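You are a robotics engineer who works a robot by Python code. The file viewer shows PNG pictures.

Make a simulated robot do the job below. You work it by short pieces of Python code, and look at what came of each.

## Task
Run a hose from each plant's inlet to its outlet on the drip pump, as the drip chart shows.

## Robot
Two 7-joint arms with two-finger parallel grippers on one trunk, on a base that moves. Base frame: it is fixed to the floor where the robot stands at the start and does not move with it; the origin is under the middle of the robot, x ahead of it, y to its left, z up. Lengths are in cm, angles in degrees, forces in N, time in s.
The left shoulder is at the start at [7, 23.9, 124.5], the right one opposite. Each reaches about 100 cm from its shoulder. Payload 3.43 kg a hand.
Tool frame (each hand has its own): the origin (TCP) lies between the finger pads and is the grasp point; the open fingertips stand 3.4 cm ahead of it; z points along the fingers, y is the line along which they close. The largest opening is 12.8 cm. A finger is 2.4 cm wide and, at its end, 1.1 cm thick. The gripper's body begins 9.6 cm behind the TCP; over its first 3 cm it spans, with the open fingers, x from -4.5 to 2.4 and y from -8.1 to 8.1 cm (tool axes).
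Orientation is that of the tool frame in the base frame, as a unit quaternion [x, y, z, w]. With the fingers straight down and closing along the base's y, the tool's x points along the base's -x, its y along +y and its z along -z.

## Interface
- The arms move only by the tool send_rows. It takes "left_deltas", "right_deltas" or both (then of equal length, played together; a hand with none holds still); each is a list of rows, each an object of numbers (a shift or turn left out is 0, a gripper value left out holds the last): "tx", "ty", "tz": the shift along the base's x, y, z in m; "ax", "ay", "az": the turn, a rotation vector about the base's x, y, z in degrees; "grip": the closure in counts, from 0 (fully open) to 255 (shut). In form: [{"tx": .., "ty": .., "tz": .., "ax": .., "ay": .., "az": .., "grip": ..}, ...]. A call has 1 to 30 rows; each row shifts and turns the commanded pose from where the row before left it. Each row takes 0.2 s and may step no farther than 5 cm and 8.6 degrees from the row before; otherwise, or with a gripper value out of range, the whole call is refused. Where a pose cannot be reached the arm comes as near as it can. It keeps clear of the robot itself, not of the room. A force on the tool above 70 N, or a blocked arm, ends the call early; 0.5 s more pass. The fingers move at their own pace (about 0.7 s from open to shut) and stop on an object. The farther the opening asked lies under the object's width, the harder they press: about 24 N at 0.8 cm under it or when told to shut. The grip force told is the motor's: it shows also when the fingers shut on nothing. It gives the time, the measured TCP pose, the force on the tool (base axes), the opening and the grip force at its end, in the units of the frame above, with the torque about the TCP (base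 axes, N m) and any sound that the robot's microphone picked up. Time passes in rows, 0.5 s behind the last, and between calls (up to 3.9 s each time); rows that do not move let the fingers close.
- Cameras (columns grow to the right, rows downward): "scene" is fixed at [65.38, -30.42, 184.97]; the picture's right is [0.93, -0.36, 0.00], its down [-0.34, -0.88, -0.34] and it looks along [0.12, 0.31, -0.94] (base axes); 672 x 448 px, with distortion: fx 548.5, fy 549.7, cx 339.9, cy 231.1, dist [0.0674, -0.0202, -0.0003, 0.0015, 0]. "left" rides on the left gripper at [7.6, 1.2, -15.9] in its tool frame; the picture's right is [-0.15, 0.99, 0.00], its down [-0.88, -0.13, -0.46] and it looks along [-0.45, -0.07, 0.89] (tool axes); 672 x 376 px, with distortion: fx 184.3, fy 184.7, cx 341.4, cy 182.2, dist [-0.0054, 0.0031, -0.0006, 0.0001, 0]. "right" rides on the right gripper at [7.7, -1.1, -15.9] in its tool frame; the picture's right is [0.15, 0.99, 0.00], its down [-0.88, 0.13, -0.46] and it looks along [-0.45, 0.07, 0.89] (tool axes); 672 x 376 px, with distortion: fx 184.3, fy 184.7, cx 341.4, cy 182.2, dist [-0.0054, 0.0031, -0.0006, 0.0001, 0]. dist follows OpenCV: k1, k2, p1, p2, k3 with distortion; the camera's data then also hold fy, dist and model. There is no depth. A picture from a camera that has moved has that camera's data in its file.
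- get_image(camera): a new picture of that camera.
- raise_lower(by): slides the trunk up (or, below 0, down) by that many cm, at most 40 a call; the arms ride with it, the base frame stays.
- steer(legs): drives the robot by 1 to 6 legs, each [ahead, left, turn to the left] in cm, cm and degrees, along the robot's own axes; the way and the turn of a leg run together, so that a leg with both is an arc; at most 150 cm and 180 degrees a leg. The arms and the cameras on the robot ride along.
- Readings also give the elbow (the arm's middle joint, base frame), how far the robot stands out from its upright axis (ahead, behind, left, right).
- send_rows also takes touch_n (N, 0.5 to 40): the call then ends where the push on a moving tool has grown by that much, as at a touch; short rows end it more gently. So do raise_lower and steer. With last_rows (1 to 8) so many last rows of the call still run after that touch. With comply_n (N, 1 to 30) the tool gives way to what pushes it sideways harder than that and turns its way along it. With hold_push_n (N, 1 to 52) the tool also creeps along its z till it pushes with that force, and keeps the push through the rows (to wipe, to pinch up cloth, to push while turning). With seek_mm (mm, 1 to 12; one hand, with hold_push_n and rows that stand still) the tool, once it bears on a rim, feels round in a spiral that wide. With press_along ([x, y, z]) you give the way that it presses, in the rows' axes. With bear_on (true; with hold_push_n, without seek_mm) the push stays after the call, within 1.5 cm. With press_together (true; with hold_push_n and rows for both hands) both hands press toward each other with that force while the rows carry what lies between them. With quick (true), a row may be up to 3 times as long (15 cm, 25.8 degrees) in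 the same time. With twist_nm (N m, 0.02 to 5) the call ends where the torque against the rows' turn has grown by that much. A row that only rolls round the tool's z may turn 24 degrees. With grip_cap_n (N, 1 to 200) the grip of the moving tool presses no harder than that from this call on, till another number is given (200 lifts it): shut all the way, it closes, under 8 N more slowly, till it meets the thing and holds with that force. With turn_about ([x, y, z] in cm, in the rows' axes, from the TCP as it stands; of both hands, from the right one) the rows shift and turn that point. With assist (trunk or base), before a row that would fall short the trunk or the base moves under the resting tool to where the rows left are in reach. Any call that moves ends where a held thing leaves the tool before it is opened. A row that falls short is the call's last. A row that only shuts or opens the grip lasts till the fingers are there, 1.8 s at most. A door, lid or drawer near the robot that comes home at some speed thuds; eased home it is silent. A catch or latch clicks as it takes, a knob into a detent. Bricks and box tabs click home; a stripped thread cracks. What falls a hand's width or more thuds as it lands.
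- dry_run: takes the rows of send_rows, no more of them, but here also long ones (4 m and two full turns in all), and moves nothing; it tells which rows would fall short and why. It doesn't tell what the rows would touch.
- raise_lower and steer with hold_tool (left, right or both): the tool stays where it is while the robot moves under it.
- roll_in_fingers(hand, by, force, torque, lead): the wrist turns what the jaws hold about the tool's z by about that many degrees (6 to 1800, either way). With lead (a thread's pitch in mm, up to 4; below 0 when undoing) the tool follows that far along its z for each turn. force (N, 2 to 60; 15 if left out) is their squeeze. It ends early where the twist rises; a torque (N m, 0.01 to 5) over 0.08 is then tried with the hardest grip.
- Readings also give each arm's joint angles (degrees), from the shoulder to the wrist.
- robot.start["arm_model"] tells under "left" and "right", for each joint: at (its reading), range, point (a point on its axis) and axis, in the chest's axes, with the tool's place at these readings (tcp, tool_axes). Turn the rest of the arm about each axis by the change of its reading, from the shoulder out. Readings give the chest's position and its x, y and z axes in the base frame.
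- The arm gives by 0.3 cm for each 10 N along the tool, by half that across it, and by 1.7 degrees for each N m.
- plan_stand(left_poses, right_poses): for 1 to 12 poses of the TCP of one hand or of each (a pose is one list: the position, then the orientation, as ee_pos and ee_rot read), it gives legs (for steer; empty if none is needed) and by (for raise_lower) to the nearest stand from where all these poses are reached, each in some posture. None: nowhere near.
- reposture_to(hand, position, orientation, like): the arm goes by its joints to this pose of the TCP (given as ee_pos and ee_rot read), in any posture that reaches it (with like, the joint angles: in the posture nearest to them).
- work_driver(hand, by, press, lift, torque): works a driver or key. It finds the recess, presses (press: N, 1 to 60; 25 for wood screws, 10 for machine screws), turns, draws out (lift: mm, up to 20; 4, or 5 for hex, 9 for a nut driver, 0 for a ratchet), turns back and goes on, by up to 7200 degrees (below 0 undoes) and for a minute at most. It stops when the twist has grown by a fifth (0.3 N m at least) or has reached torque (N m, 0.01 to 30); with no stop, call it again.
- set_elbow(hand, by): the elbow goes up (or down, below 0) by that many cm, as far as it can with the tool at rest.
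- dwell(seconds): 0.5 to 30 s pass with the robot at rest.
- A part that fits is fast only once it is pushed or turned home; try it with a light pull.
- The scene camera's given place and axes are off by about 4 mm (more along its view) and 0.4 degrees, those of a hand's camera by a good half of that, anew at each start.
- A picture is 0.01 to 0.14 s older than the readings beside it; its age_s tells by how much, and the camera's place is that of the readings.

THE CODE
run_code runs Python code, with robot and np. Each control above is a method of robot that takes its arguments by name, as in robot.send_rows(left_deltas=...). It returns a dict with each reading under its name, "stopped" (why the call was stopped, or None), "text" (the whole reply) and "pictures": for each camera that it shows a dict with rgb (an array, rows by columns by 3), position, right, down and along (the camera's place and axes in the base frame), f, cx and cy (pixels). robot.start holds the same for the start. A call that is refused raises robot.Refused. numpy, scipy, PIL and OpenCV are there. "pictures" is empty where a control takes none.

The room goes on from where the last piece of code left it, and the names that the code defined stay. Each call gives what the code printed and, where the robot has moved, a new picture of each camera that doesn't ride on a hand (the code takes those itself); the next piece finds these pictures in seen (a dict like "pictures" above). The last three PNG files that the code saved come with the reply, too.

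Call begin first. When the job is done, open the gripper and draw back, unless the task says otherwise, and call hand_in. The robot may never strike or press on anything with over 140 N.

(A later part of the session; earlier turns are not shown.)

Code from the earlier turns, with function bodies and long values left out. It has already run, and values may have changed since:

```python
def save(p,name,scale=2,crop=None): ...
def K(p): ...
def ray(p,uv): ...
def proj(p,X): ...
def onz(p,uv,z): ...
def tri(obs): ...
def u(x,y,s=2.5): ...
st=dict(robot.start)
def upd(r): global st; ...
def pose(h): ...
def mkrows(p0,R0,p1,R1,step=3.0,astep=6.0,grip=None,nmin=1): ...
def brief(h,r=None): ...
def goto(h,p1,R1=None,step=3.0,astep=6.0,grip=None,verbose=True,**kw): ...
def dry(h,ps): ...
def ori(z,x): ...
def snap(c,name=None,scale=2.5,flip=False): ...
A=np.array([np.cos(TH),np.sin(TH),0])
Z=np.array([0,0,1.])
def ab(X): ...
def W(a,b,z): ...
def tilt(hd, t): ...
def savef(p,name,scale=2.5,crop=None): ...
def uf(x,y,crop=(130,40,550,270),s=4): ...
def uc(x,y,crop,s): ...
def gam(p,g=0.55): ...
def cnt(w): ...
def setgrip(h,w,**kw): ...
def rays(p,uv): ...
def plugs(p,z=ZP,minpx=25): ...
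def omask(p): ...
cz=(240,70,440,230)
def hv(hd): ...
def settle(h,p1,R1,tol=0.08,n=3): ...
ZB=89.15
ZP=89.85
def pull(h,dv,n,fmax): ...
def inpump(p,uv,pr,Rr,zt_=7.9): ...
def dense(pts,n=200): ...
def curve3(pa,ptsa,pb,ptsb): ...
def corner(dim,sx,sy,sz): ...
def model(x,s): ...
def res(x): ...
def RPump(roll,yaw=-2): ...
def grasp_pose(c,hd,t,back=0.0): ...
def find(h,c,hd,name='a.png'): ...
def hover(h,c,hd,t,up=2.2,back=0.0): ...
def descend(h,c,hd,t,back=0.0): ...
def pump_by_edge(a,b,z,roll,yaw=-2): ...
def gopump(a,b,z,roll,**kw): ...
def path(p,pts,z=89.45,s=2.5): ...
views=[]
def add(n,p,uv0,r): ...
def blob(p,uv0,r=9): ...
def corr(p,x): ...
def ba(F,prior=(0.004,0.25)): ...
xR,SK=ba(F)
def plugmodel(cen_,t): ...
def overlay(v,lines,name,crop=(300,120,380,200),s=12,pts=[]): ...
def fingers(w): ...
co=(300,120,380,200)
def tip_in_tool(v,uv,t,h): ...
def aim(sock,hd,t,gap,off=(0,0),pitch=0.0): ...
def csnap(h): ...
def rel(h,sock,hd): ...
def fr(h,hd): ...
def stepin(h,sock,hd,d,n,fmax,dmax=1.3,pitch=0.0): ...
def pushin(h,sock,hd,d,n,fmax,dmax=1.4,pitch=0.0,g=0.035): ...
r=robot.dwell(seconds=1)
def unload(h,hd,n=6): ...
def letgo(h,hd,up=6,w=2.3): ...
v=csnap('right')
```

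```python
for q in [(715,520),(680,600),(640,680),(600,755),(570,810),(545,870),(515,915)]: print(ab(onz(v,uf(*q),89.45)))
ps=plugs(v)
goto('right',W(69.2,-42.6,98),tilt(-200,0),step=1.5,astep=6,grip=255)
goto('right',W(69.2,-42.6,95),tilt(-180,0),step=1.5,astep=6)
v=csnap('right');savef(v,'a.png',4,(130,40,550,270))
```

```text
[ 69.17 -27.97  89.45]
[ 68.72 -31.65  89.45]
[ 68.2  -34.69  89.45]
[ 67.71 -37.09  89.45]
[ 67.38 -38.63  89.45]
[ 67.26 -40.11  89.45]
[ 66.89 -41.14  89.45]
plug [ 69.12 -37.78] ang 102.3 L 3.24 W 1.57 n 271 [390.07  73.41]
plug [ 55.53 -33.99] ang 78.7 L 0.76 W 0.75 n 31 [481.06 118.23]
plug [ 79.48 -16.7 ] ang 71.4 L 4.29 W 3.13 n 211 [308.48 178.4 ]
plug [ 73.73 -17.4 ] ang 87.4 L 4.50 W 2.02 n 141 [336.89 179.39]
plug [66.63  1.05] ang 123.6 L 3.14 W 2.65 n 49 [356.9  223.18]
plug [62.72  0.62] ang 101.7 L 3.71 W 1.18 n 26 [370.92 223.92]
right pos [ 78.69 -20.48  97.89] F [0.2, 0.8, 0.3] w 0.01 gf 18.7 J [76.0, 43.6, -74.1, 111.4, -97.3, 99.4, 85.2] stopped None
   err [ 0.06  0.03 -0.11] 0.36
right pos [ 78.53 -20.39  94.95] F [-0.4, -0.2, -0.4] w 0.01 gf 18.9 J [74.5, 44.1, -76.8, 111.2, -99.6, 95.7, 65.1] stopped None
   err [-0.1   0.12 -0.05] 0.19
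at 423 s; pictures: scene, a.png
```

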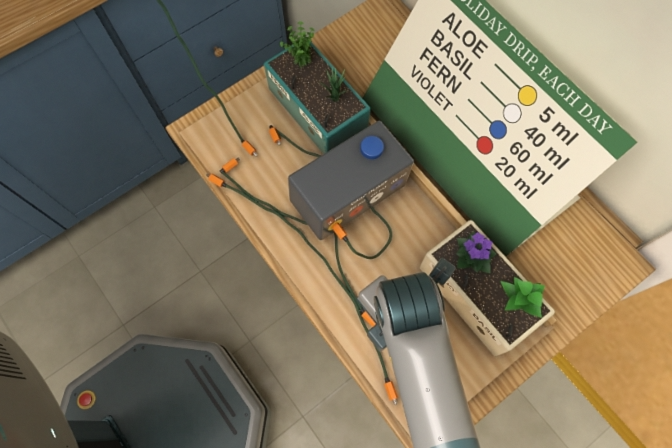

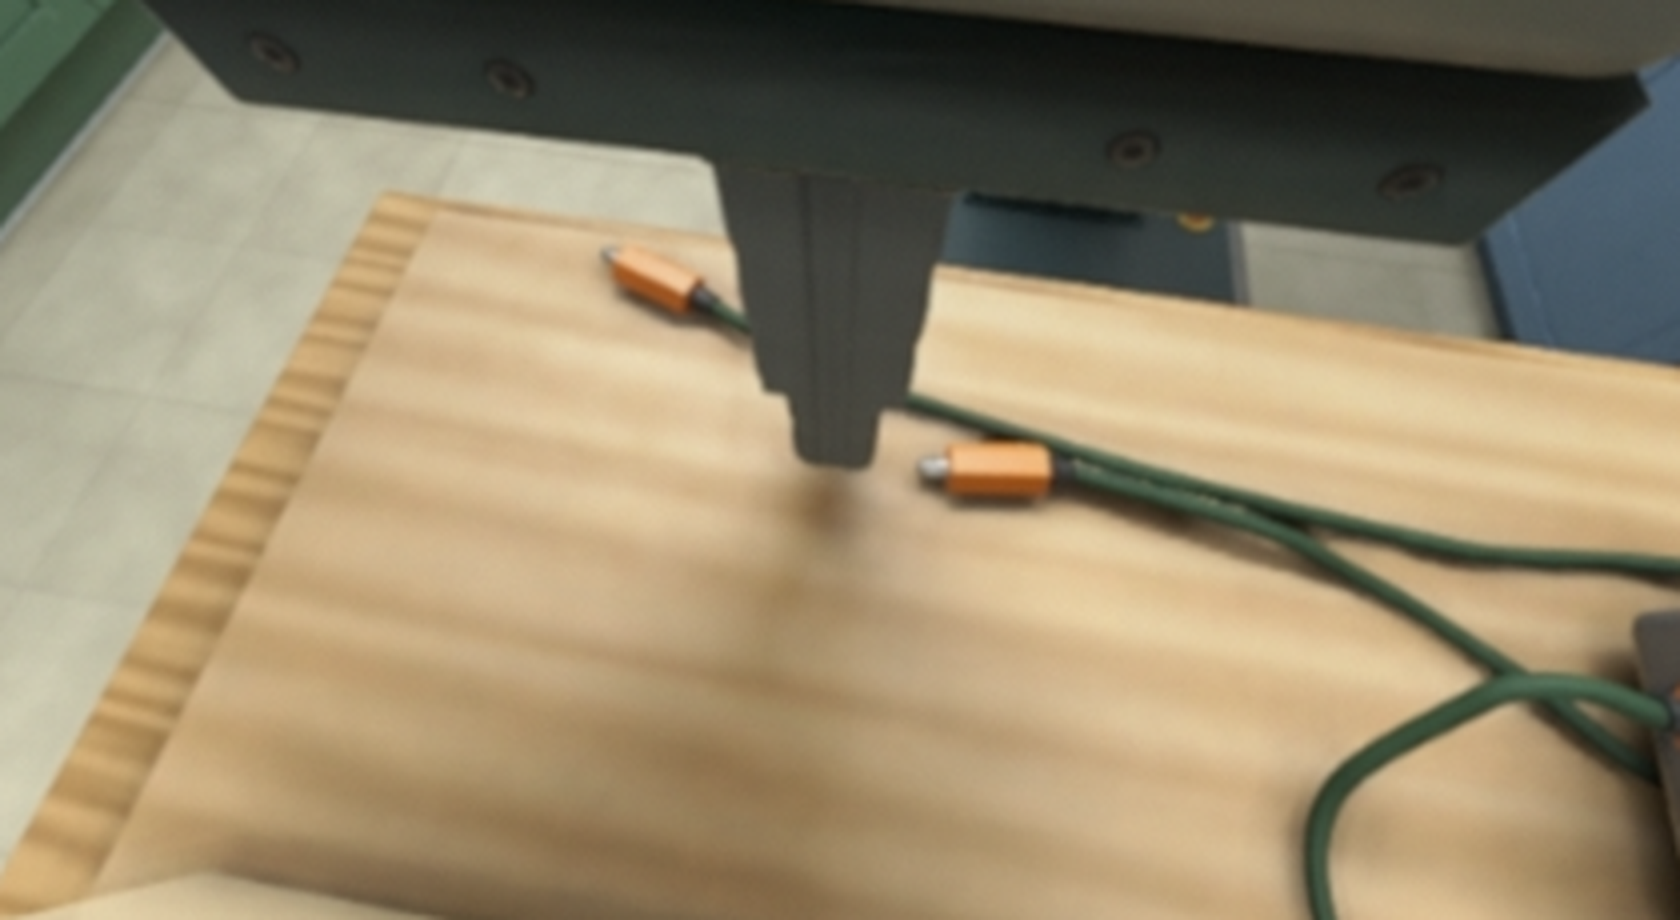

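```python
s=snap('scene','s.png')
v=csnap('right'); savef(v,'r.png')
```

```text
at 423 s; pictures: s.png, r.png
```

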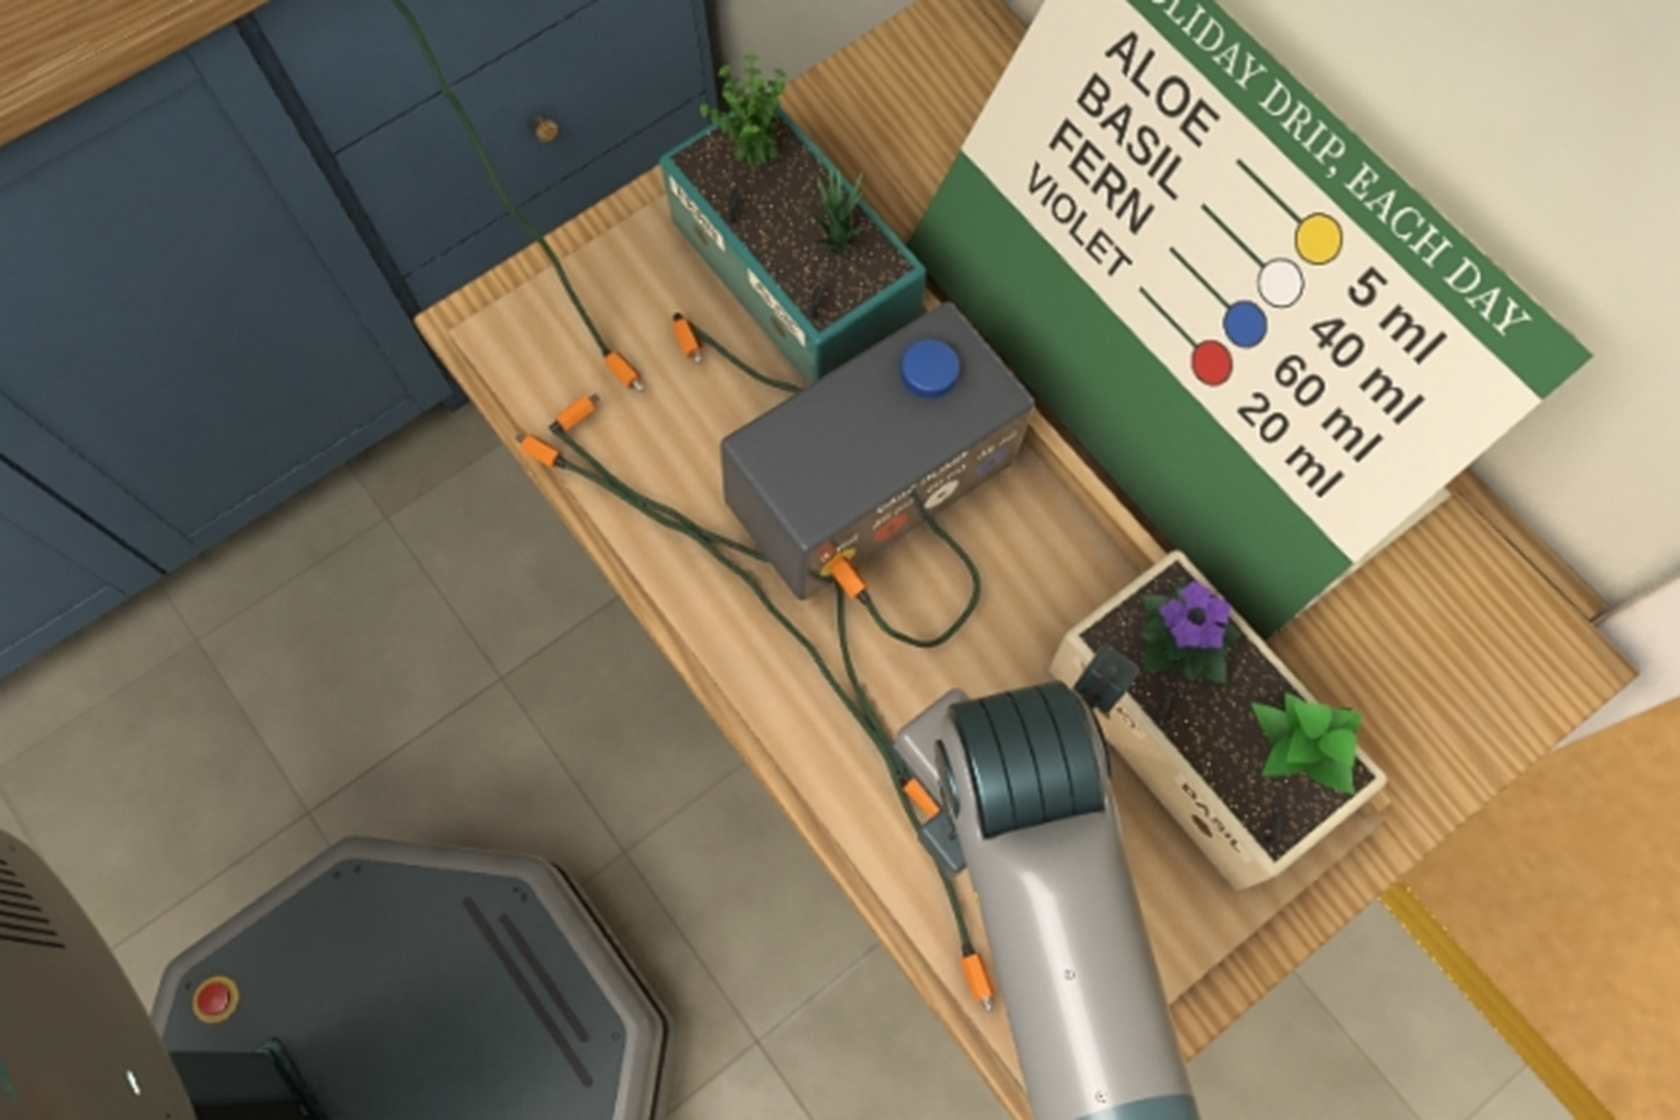

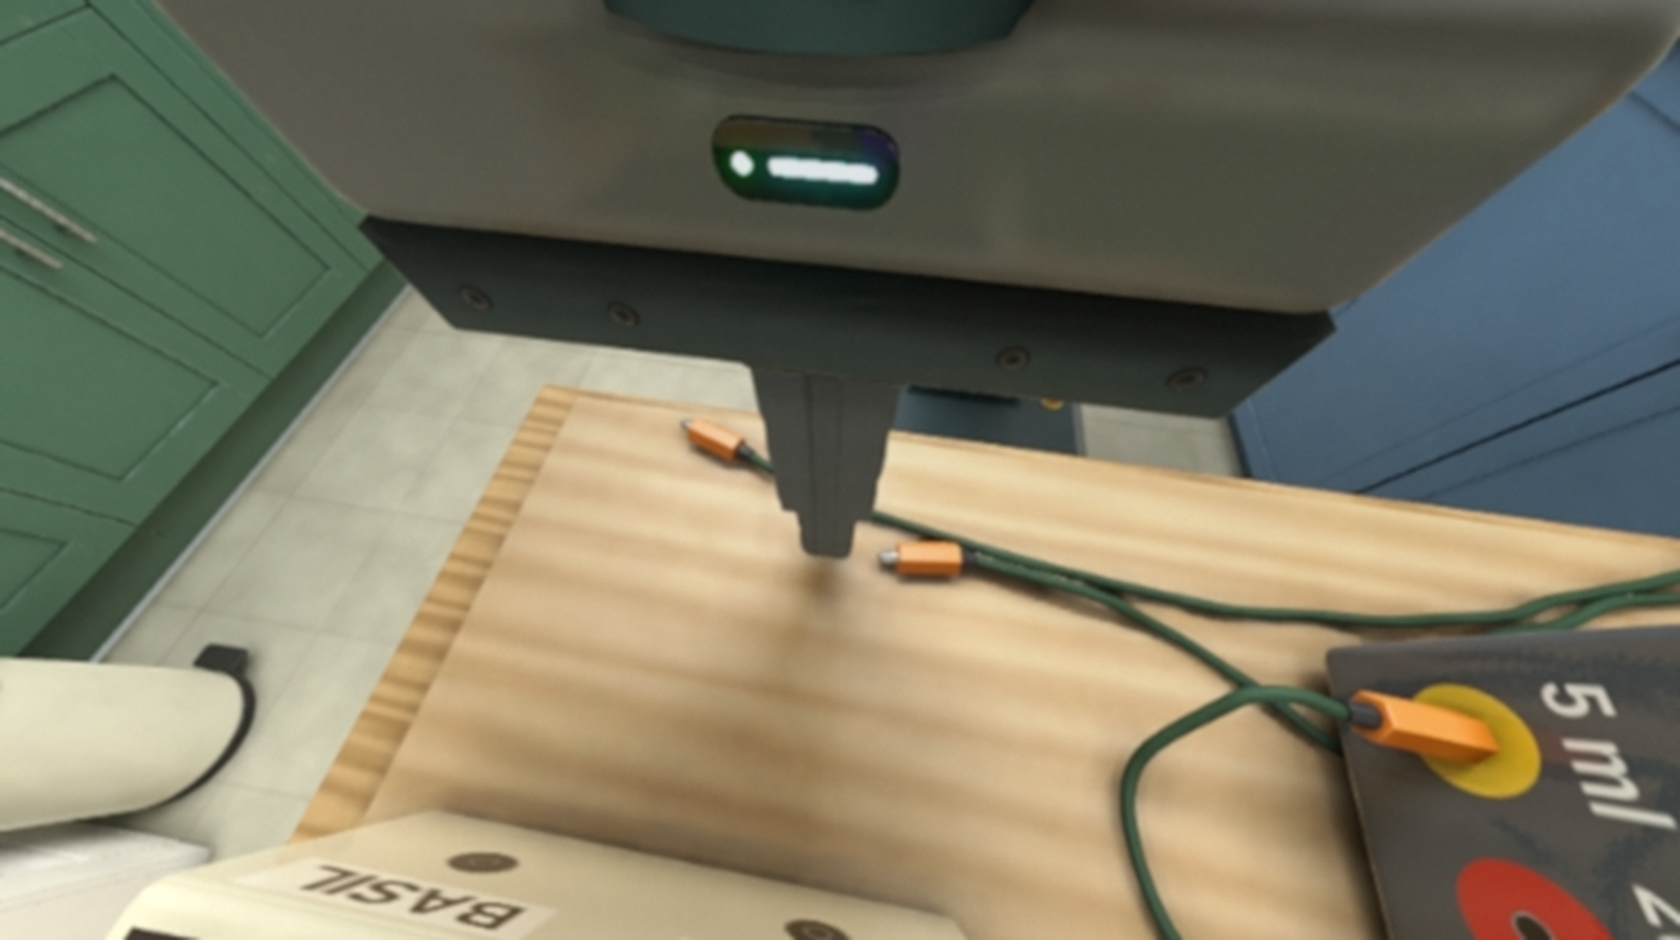

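```python
p,Rr=pose('right');print(ab(p))
goto('right',W(69.2,-42.4,92.3),Rr,step=0.3,touch_n=3)
print(ab(pose('right')[0]))
upd(robot.send_rows(right_deltas=[{'tz':0.0015},{}]))
p,Rr=pose('right');print(ab(p))
goto('right',p-2.2*A,Rr,step=0.3,touch_n=3)
v=csnap('right'); savef(v,'r.png',4,(130,40,550,270));plugs(v)
```

```text
[ 69.14 -42.46  94.95]
right pos [ 78.64 -20.47  92.66] F [1.5, -0.7, 2.2] w 0.01 gf 18.7 J [72.4, 43.9, -77.8, 110.5, -102.0, 94.0, 64.7] stopped None
   err [ 0.07 -0.15  0.36] 0.11
[ 69.22 -42.57  92.66]
[ 69.22 -42.57  92.66]
right pos [ 77.65 -20.77  92.61] F [0.3, 0.3, 0.5] w 0.01 gf 19.0 J [72.1, 44.5, -77.6, 112.1, -101.9, 94.1, 65.6] stopped stopped in row 6 (right hand): the force on the tool changed by as much as was asked; the commanded pose now lies on the row's line, as far along as the tool got
   err [ 1.11  0.34 -0.05] 0.11
plug [ 73.6  -16.81] ang 91.1 L 5.63 W 1.99 n 997 [45.21 62.95]
plug [ 69.4  -37.64] ang 101.6 L 2.93 W 0.67 n 189 [294.52 147.99]
plug [ 64.55 -49.43] ang 71.7 L 2.96 W 0.76 n 138 [393.3  201.72]
at 427 s; pictures: scene, r.png
```

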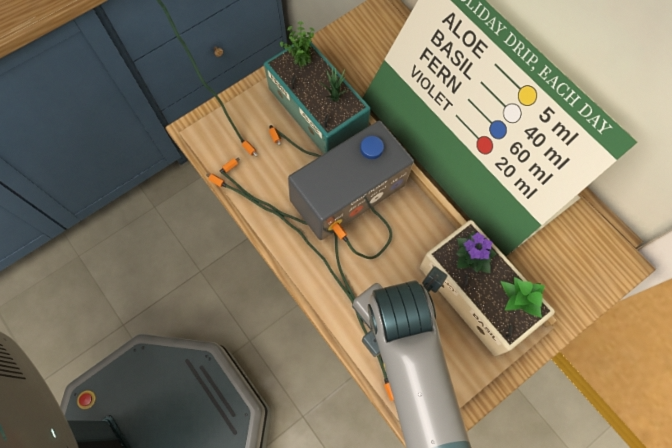

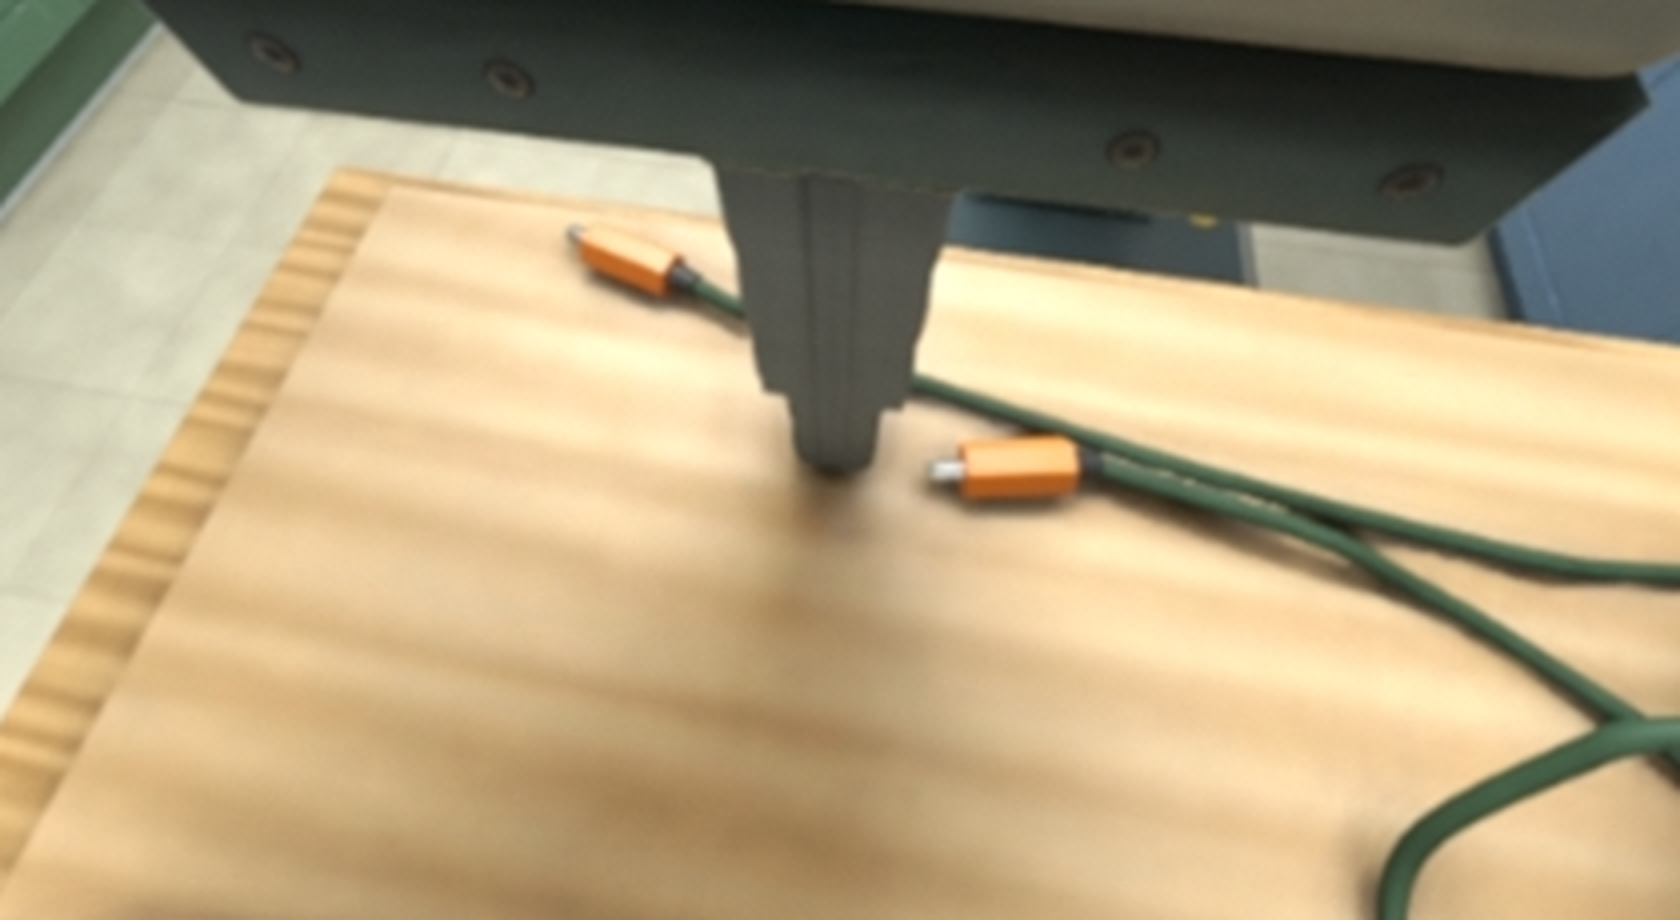

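```python
upd(robot.send_rows(right_deltas=[{'tz':0.002},{}]))
p,Rr=pose('right');print(ab(p),st['right_force'])
goto('right',p-2.0*A,Rr,step=0.3,touch_n=3)
print(ab(pose('right')[0]))
v=csnap('right'); savef(v,'r.png',4,(130,40,550,270));plugs(v)
```

```text
[ 68.37 -42.46  92.82] [0.5, -0.6, -0.2]
right pos [ 75.75 -21.23  92.82] F [0.0, -0.1, 0.4] w 0.01 gf 19.5 J [71.6, 45.7, -77.5, 116.0, -101.9, 94.5, 68.2] stopped None
   err [-0.14 -0.04  0.  ] 0.16
[ 66.23 -42.45  92.82]
plug [ 74.09 -17.33] ang 91.0 L 4.97 W 2.28 n 1310 [33.13 26.89]
plug [ 68.23 -37.09] ang 127.9 L 3.04 W 1.73 n 280 [288.36 139.06]
plug [ 63.99 -49.59] ang 89.6 L 3.01 W 0.85 n 168 [396.55 191.15]
at 430 s; pictures: scene, r.png
```

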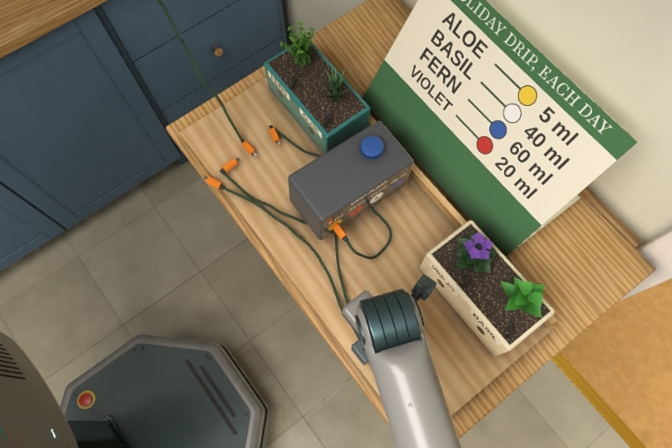

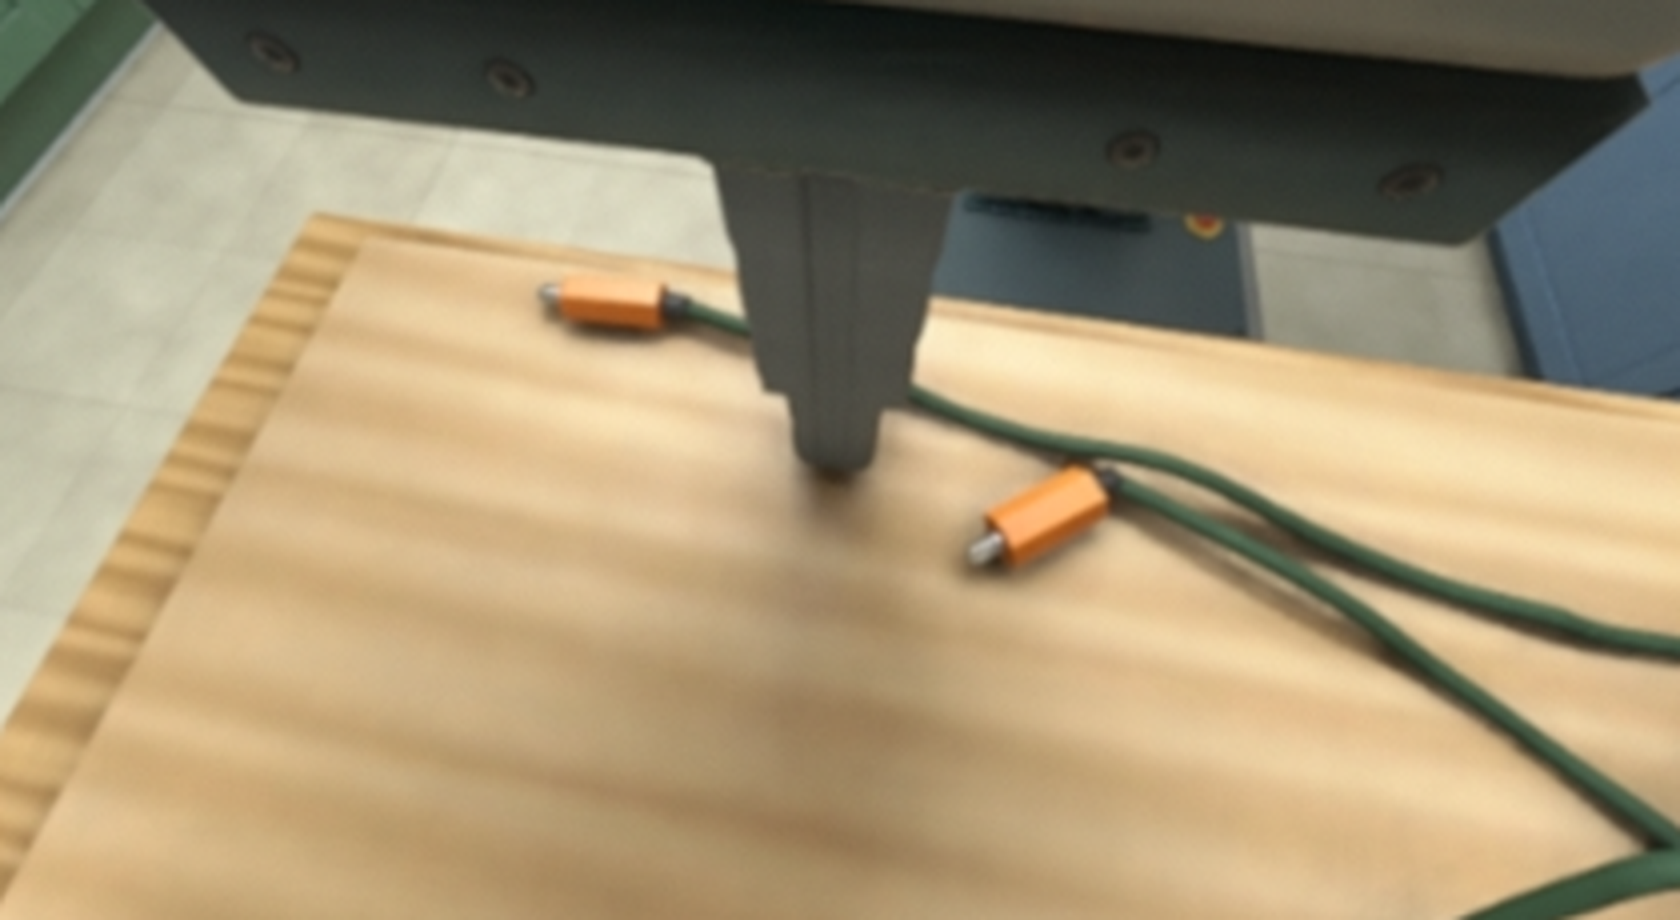

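```python
for q in [(915,397),(1000,430),(1070,447),(1140,455),(1220,490),(1330,550),(1500,605),(1660,640)]:
    print('h1',ab(onz(v,uf(*q),ZB+0.3)))
for q in [(985,548),(1000,535),(1095,487),(1112,480),(1200,525),(1340,605),(1500,730)]:
    print('h2',ab(onz(v,uf(*q),ZP)))
p,Rr=pose('right')
goto('right',p+0.4*A+3.5*Z,Rr,step=1.0,verbose=False)
setgrip('right',2.2)
dry('right',[(W(68.3,-37,97),tilt(-120,4)),(W(68.3,-37,96),tilt(-52,8))])
hover('right',(68.2,-37.1),-52,8,up=3,back=0.1)
brief('right')
v=csnap('right'); savef(v,'r.png',6,cz);plugs(v)
```

```text
h1 [ 65.14 -40.62  89.45]
h1 [ 65.78 -38.22  89.45]
h1 [ 65.99 -36.32  89.45]
h1 [ 65.94 -34.44  89.45]
h1 [ 66.62 -32.39  89.45]
h1 [ 67.81 -29.75  89.45]
h1 [ 68.58 -25.8   89.45]
h1 [ 68.86 -22.19  89.45]
h2 [ 69.13 -38.54  89.85]
h2 [ 68.75 -38.18  89.85]
h2 [ 67.16 -35.79  89.85]
h2 [ 66.9  -35.35  89.85]
h2 [ 67.77 -33.17  89.85]
h2 [ 69.25 -29.98  89.85]
h2 [ 71.49 -26.86  89.85]
right pos [ 76.25 -21.08  96.43] F [-0.2, -0.5, -0.3] w 2.19 gf 0.0 J [74.7, 45.4, -75.6, 115.8, -98.2, 97.5, 68.4] stopped None
every row is in reach
settled [ 67.84 -36.7   95.84] err [-0.05 -0.01  0.08] 0.21
right pos [ 75.6  -15.26  95.84] F [0.8, 0.5, -0.8] w 2.19 gf 0.0 J [82.3, 35.7, -87.1, 115.7, -102.8, 96.6, -48.9] stopped None
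plug [ 77.6  -21.25] ang 78.8 L 3.96 W 2.35 n 861 [508.27 118.69]
plug [ 83.32 -20.02] ang 12.8 L 5.00 W 1.17 n 412 [534.26 147.83]
plug [ 67.93 -36.72] ang 131.9 L 3.00 W 1.50 n 292 [340.42 148.74]
plug [ 63.69 -49.65] ang 92.1 L 3.05 W 1.35 n 168 [252.42 186.82]
at 440 s; pictures: scene, r.png
```

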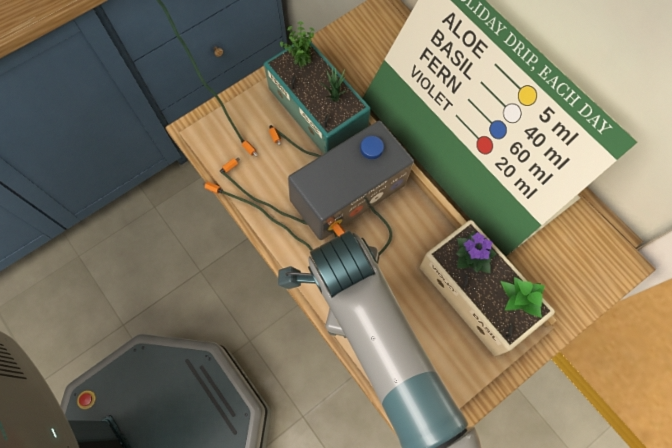

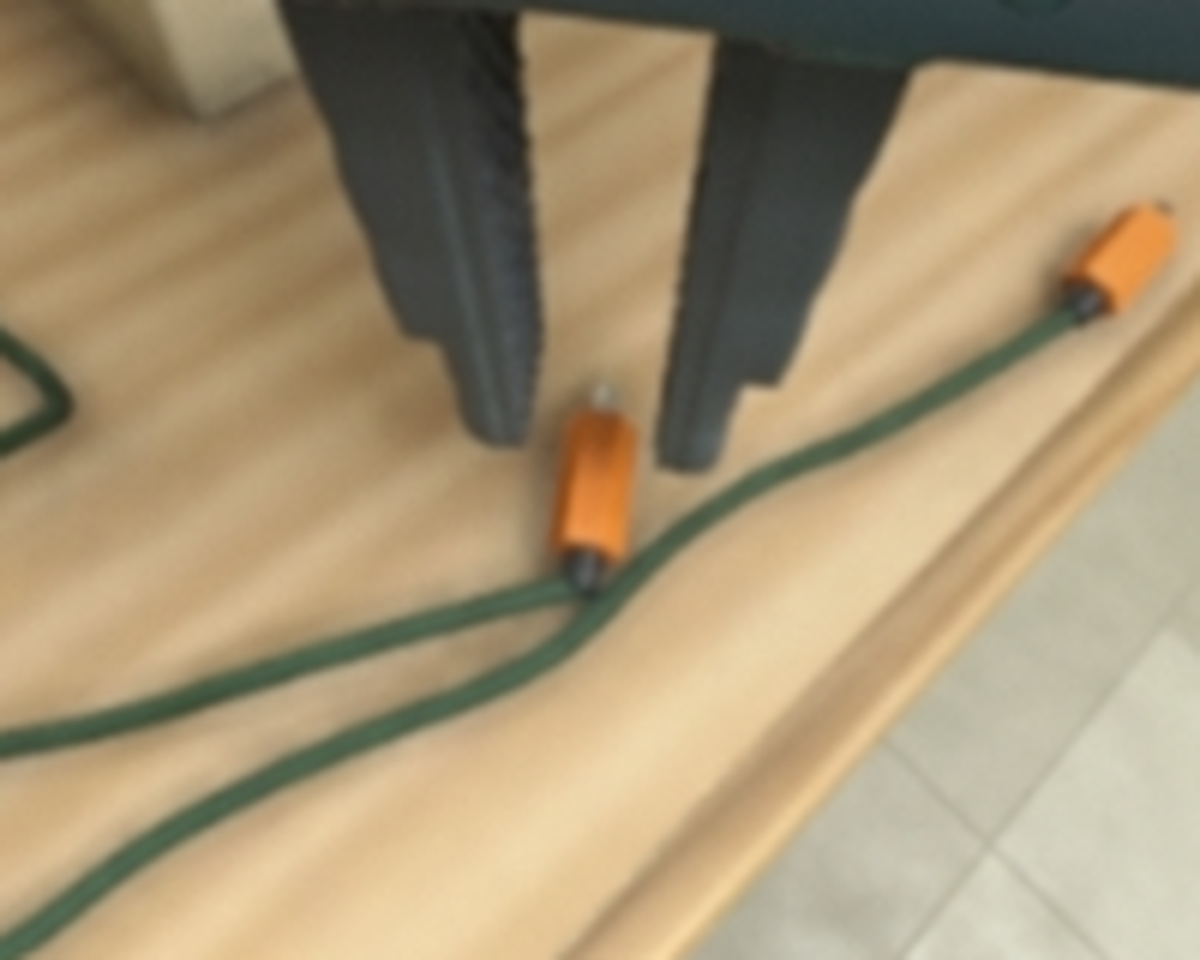

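```python
c,hd=find('right',(68,-36.8),-48)
c=np.array([67.93,-36.72]);hd=-50
p,Rg=grasp_pose(c,hd,8,-1.4)
goto('right',p+1.7*Z,Rg,step=0.6,verbose=False);settle('right',p+1.7*Z,Rg)
r=goto('right',p+0.1*Z,Rg,step=0.15,touch_n=3)
v=csnap('right'); savef(v,'r.png',6,cz);plugs(v)
```

```text
plug [ 77.5  -18.46] ang 11.5 L 1.68 W 0.16 n 28 [535.5 103. ]
plug [ 77.33 -21.06] ang 79.5 L 4.01 W 2.38 n 862 [508.14 118.71]
plug [ 83.14 -19.8 ] ang 12.9 L 5.06 W 1.17 n 407 [534.29 147.91]
plug [ 67.55 -36.67] ang 131.6 L 3.04 W 1.51 n 292 [340.46 148.71]
plug [ 63.25 -49.76] ang 92.0 L 3.09 W 1.36 n 168 [252.42 186.82]
-> [ 67.55 -36.67] -48.4
settled [ 68.51 -37.66  94.47] err [ 0.   -0.19  0.01] 0.41
right pos [ 76.38 -15.63  92.68] F [-0.2, -0.1, 0.8] w 2.19 gf 0.1 J [79.1, 36.4, -89.0, 114.3, -107.0, 93.2, -52.3] stopped None
   err [-0.15  0.16 -0.18] 0.36
plug [ 78.43 -20.34] ang 75.5 L 4.46 W 2.60 n 1328 [546.46 125.76]
plug [ 67.9  -36.77] ang 129.8 L 3.06 W 1.58 n 401 [340.33 154.61]
plug [ 84.56 -19.08] ang 17.6 L 6.14 W 1.50 n 725 [570.38 161.29]
plug [ 63.58 -49.82] ang 91.8 L 3.23 W 1.42 n 230 [238.33 194.54]
at 446 s; pictures: scene, a.png, r.png
```

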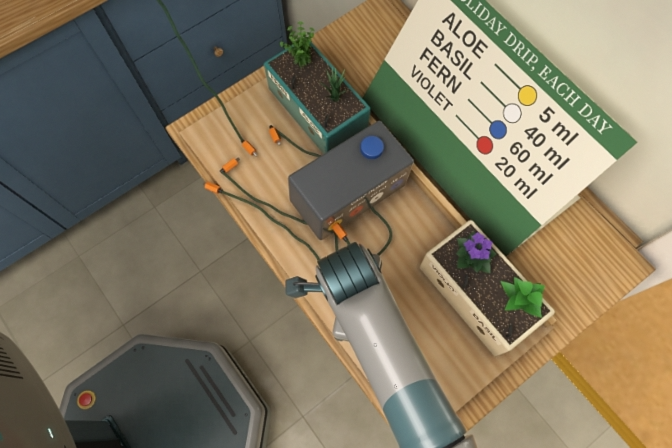

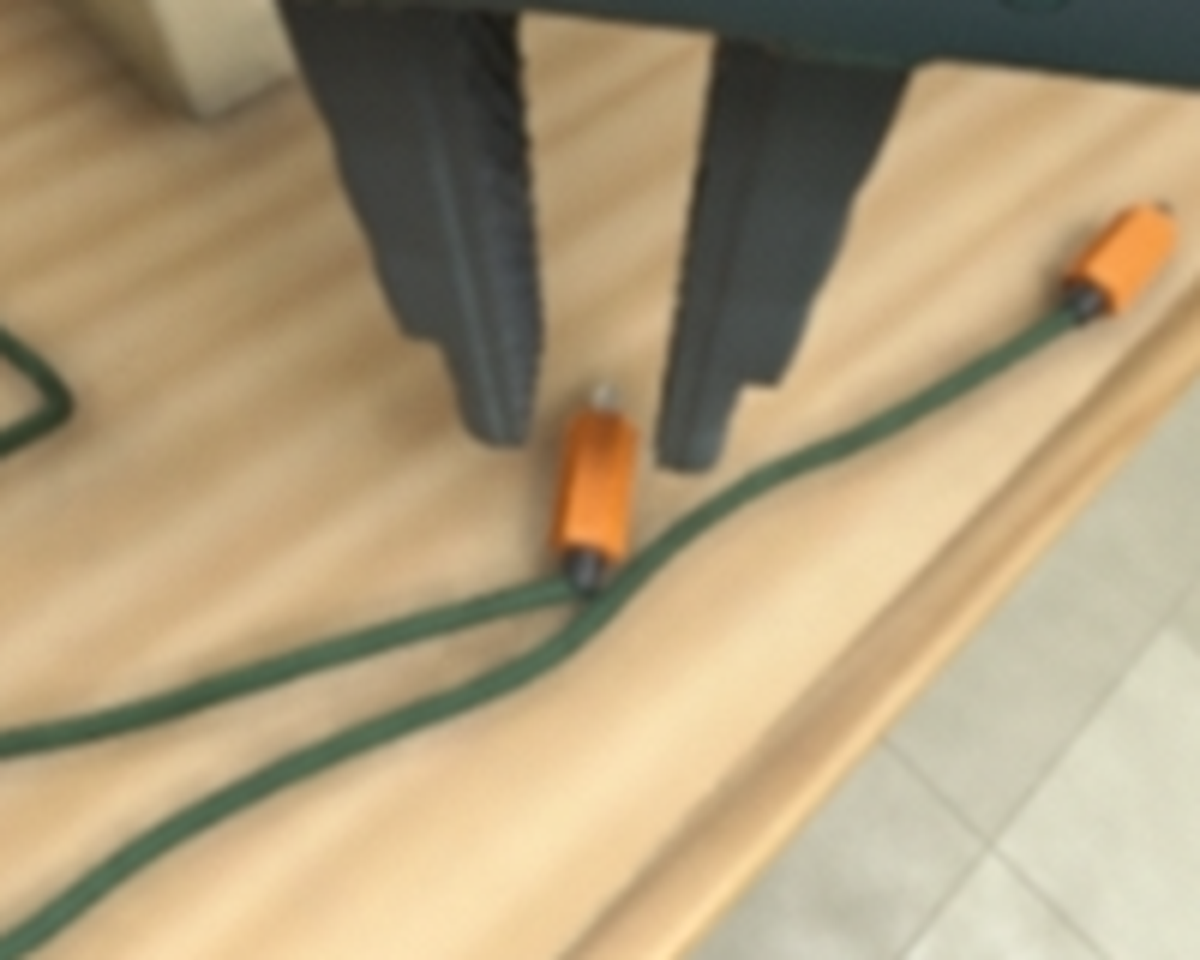

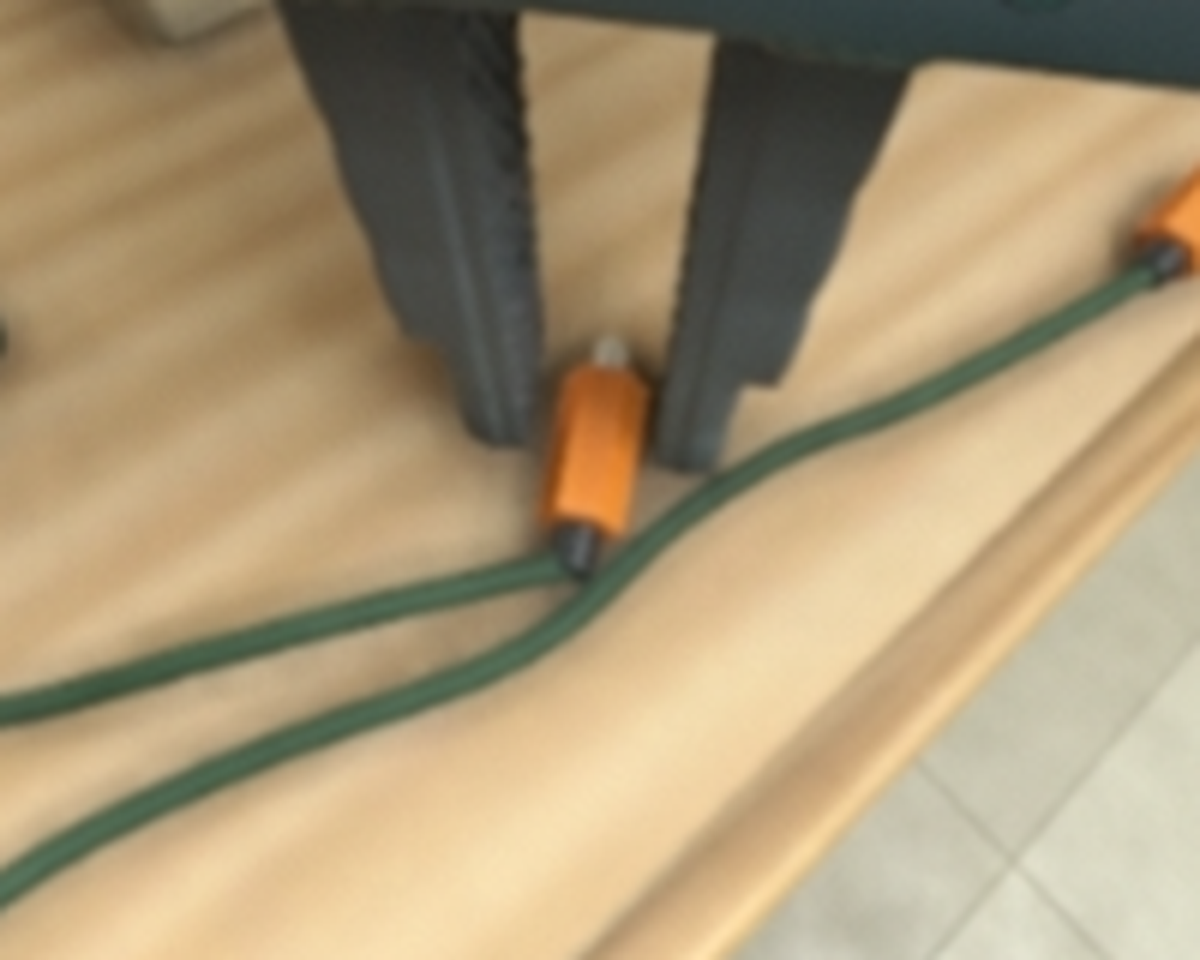

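```python
upd(robot.send_rows(right_deltas=[{'tz':0.001},{}]))
p,Rg=pose('right')
r=goto('right',p-1.4*hv(hd),Rg,step=0.2,touch_n=3)
v=csnap('right'); savef(v,'r.png',6,cz);plugs(v);print(ab(pose('right')[0]))
```

```text
right pos [ 75.09 -14.8   93.01] F [-0.4, -0.7, -0.5] w 2.19 gf 0.1 J [79.1, 35.4, -88.9, 115.7, -106.9, 94.0, -50.0] stopped None
   err [0.03 0.16 0.15] 0.0
plug [ 78.66 -20.69] ang 74.5 L 4.27 W 2.74 n 1123 [528.9  143.72]
plug [ 67.88 -36.63] ang 132.5 L 3.04 W 1.56 n 347 [338.52 164.91]
plug [ 84.62 -19.42] ang 14.7 L 6.05 W 1.26 n 521 [553.18 174.3 ]
plug [ 63.6  -49.49] ang 90.8 L 3.24 W 1.40 n 206 [241.6  201.28]
[ 67.48 -36.11  93.01]
at 449 s; pictures: scene, r.png
```

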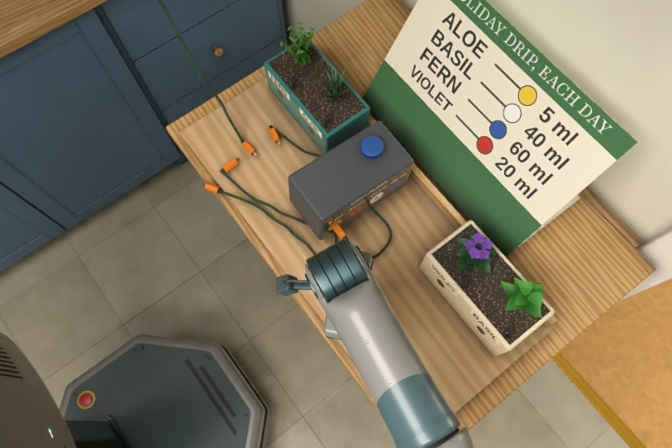

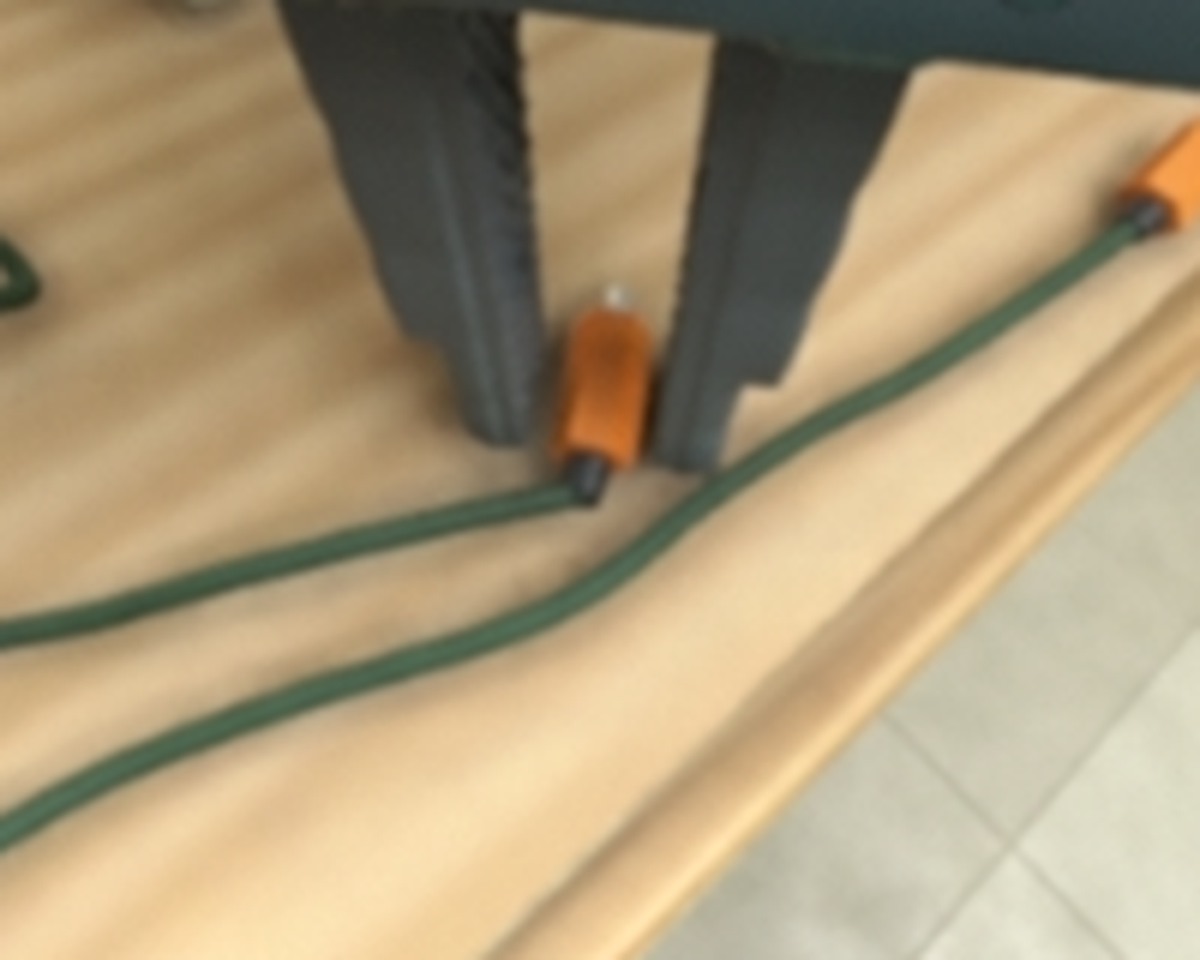

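```python
p,Rg=pose('right')
r=goto('right',p-0.7*Z,Rg,step=0.12,touch_n=3)
upd(robot.send_rows(right_deltas=[{'tz':0.0008}]));setgrip('right',0)
p,Rg=pose('right');print(ab(p))
v=csnap('right'); savef(v,'r0.png',12,co)
r=goto('right',p+1.5*Z+1.0*A,Rg,step=0.4,touch_n=4)
v=csnap('right'); savef(v,'r.png',12,co)
```

```text
right pos [ 75.23 -14.79  92.83] F [-0.3, -0.6, -1.0] w 2.19 gf 0.0 J [78.9, 35.3, -89.0, 115.4, -107.1, 93.9, -50.2] stopped stopped in row 4 (right hand): the force on the tool changed by as much as was asked; the commanded pose now lies on the row's line, as far along as the tool got
   err [0.14 0.01 0.52] 0.16
right pos [ 75.11 -14.84  92.77] F [1.0, -0.2, 0.7] w 1.4 gf 23.6 J [78.9, 35.3, -89.0, 115.5, -107.0, 94.0, -50.1] stopped None
[ 67.49 -36.15  92.77]
right pos [ 76.11 -14.62  94.32] F [-0.1, -0.1, -0.2] w 1.4 gf 24.1 J [80.3, 35.1, -88.1, 114.1, -105.3, 94.7, -51.5] stopped None
   err [ 0.04 -0.07  0.05] 0.11
at 453 s; pictures: scene, r0.png, r.png
```

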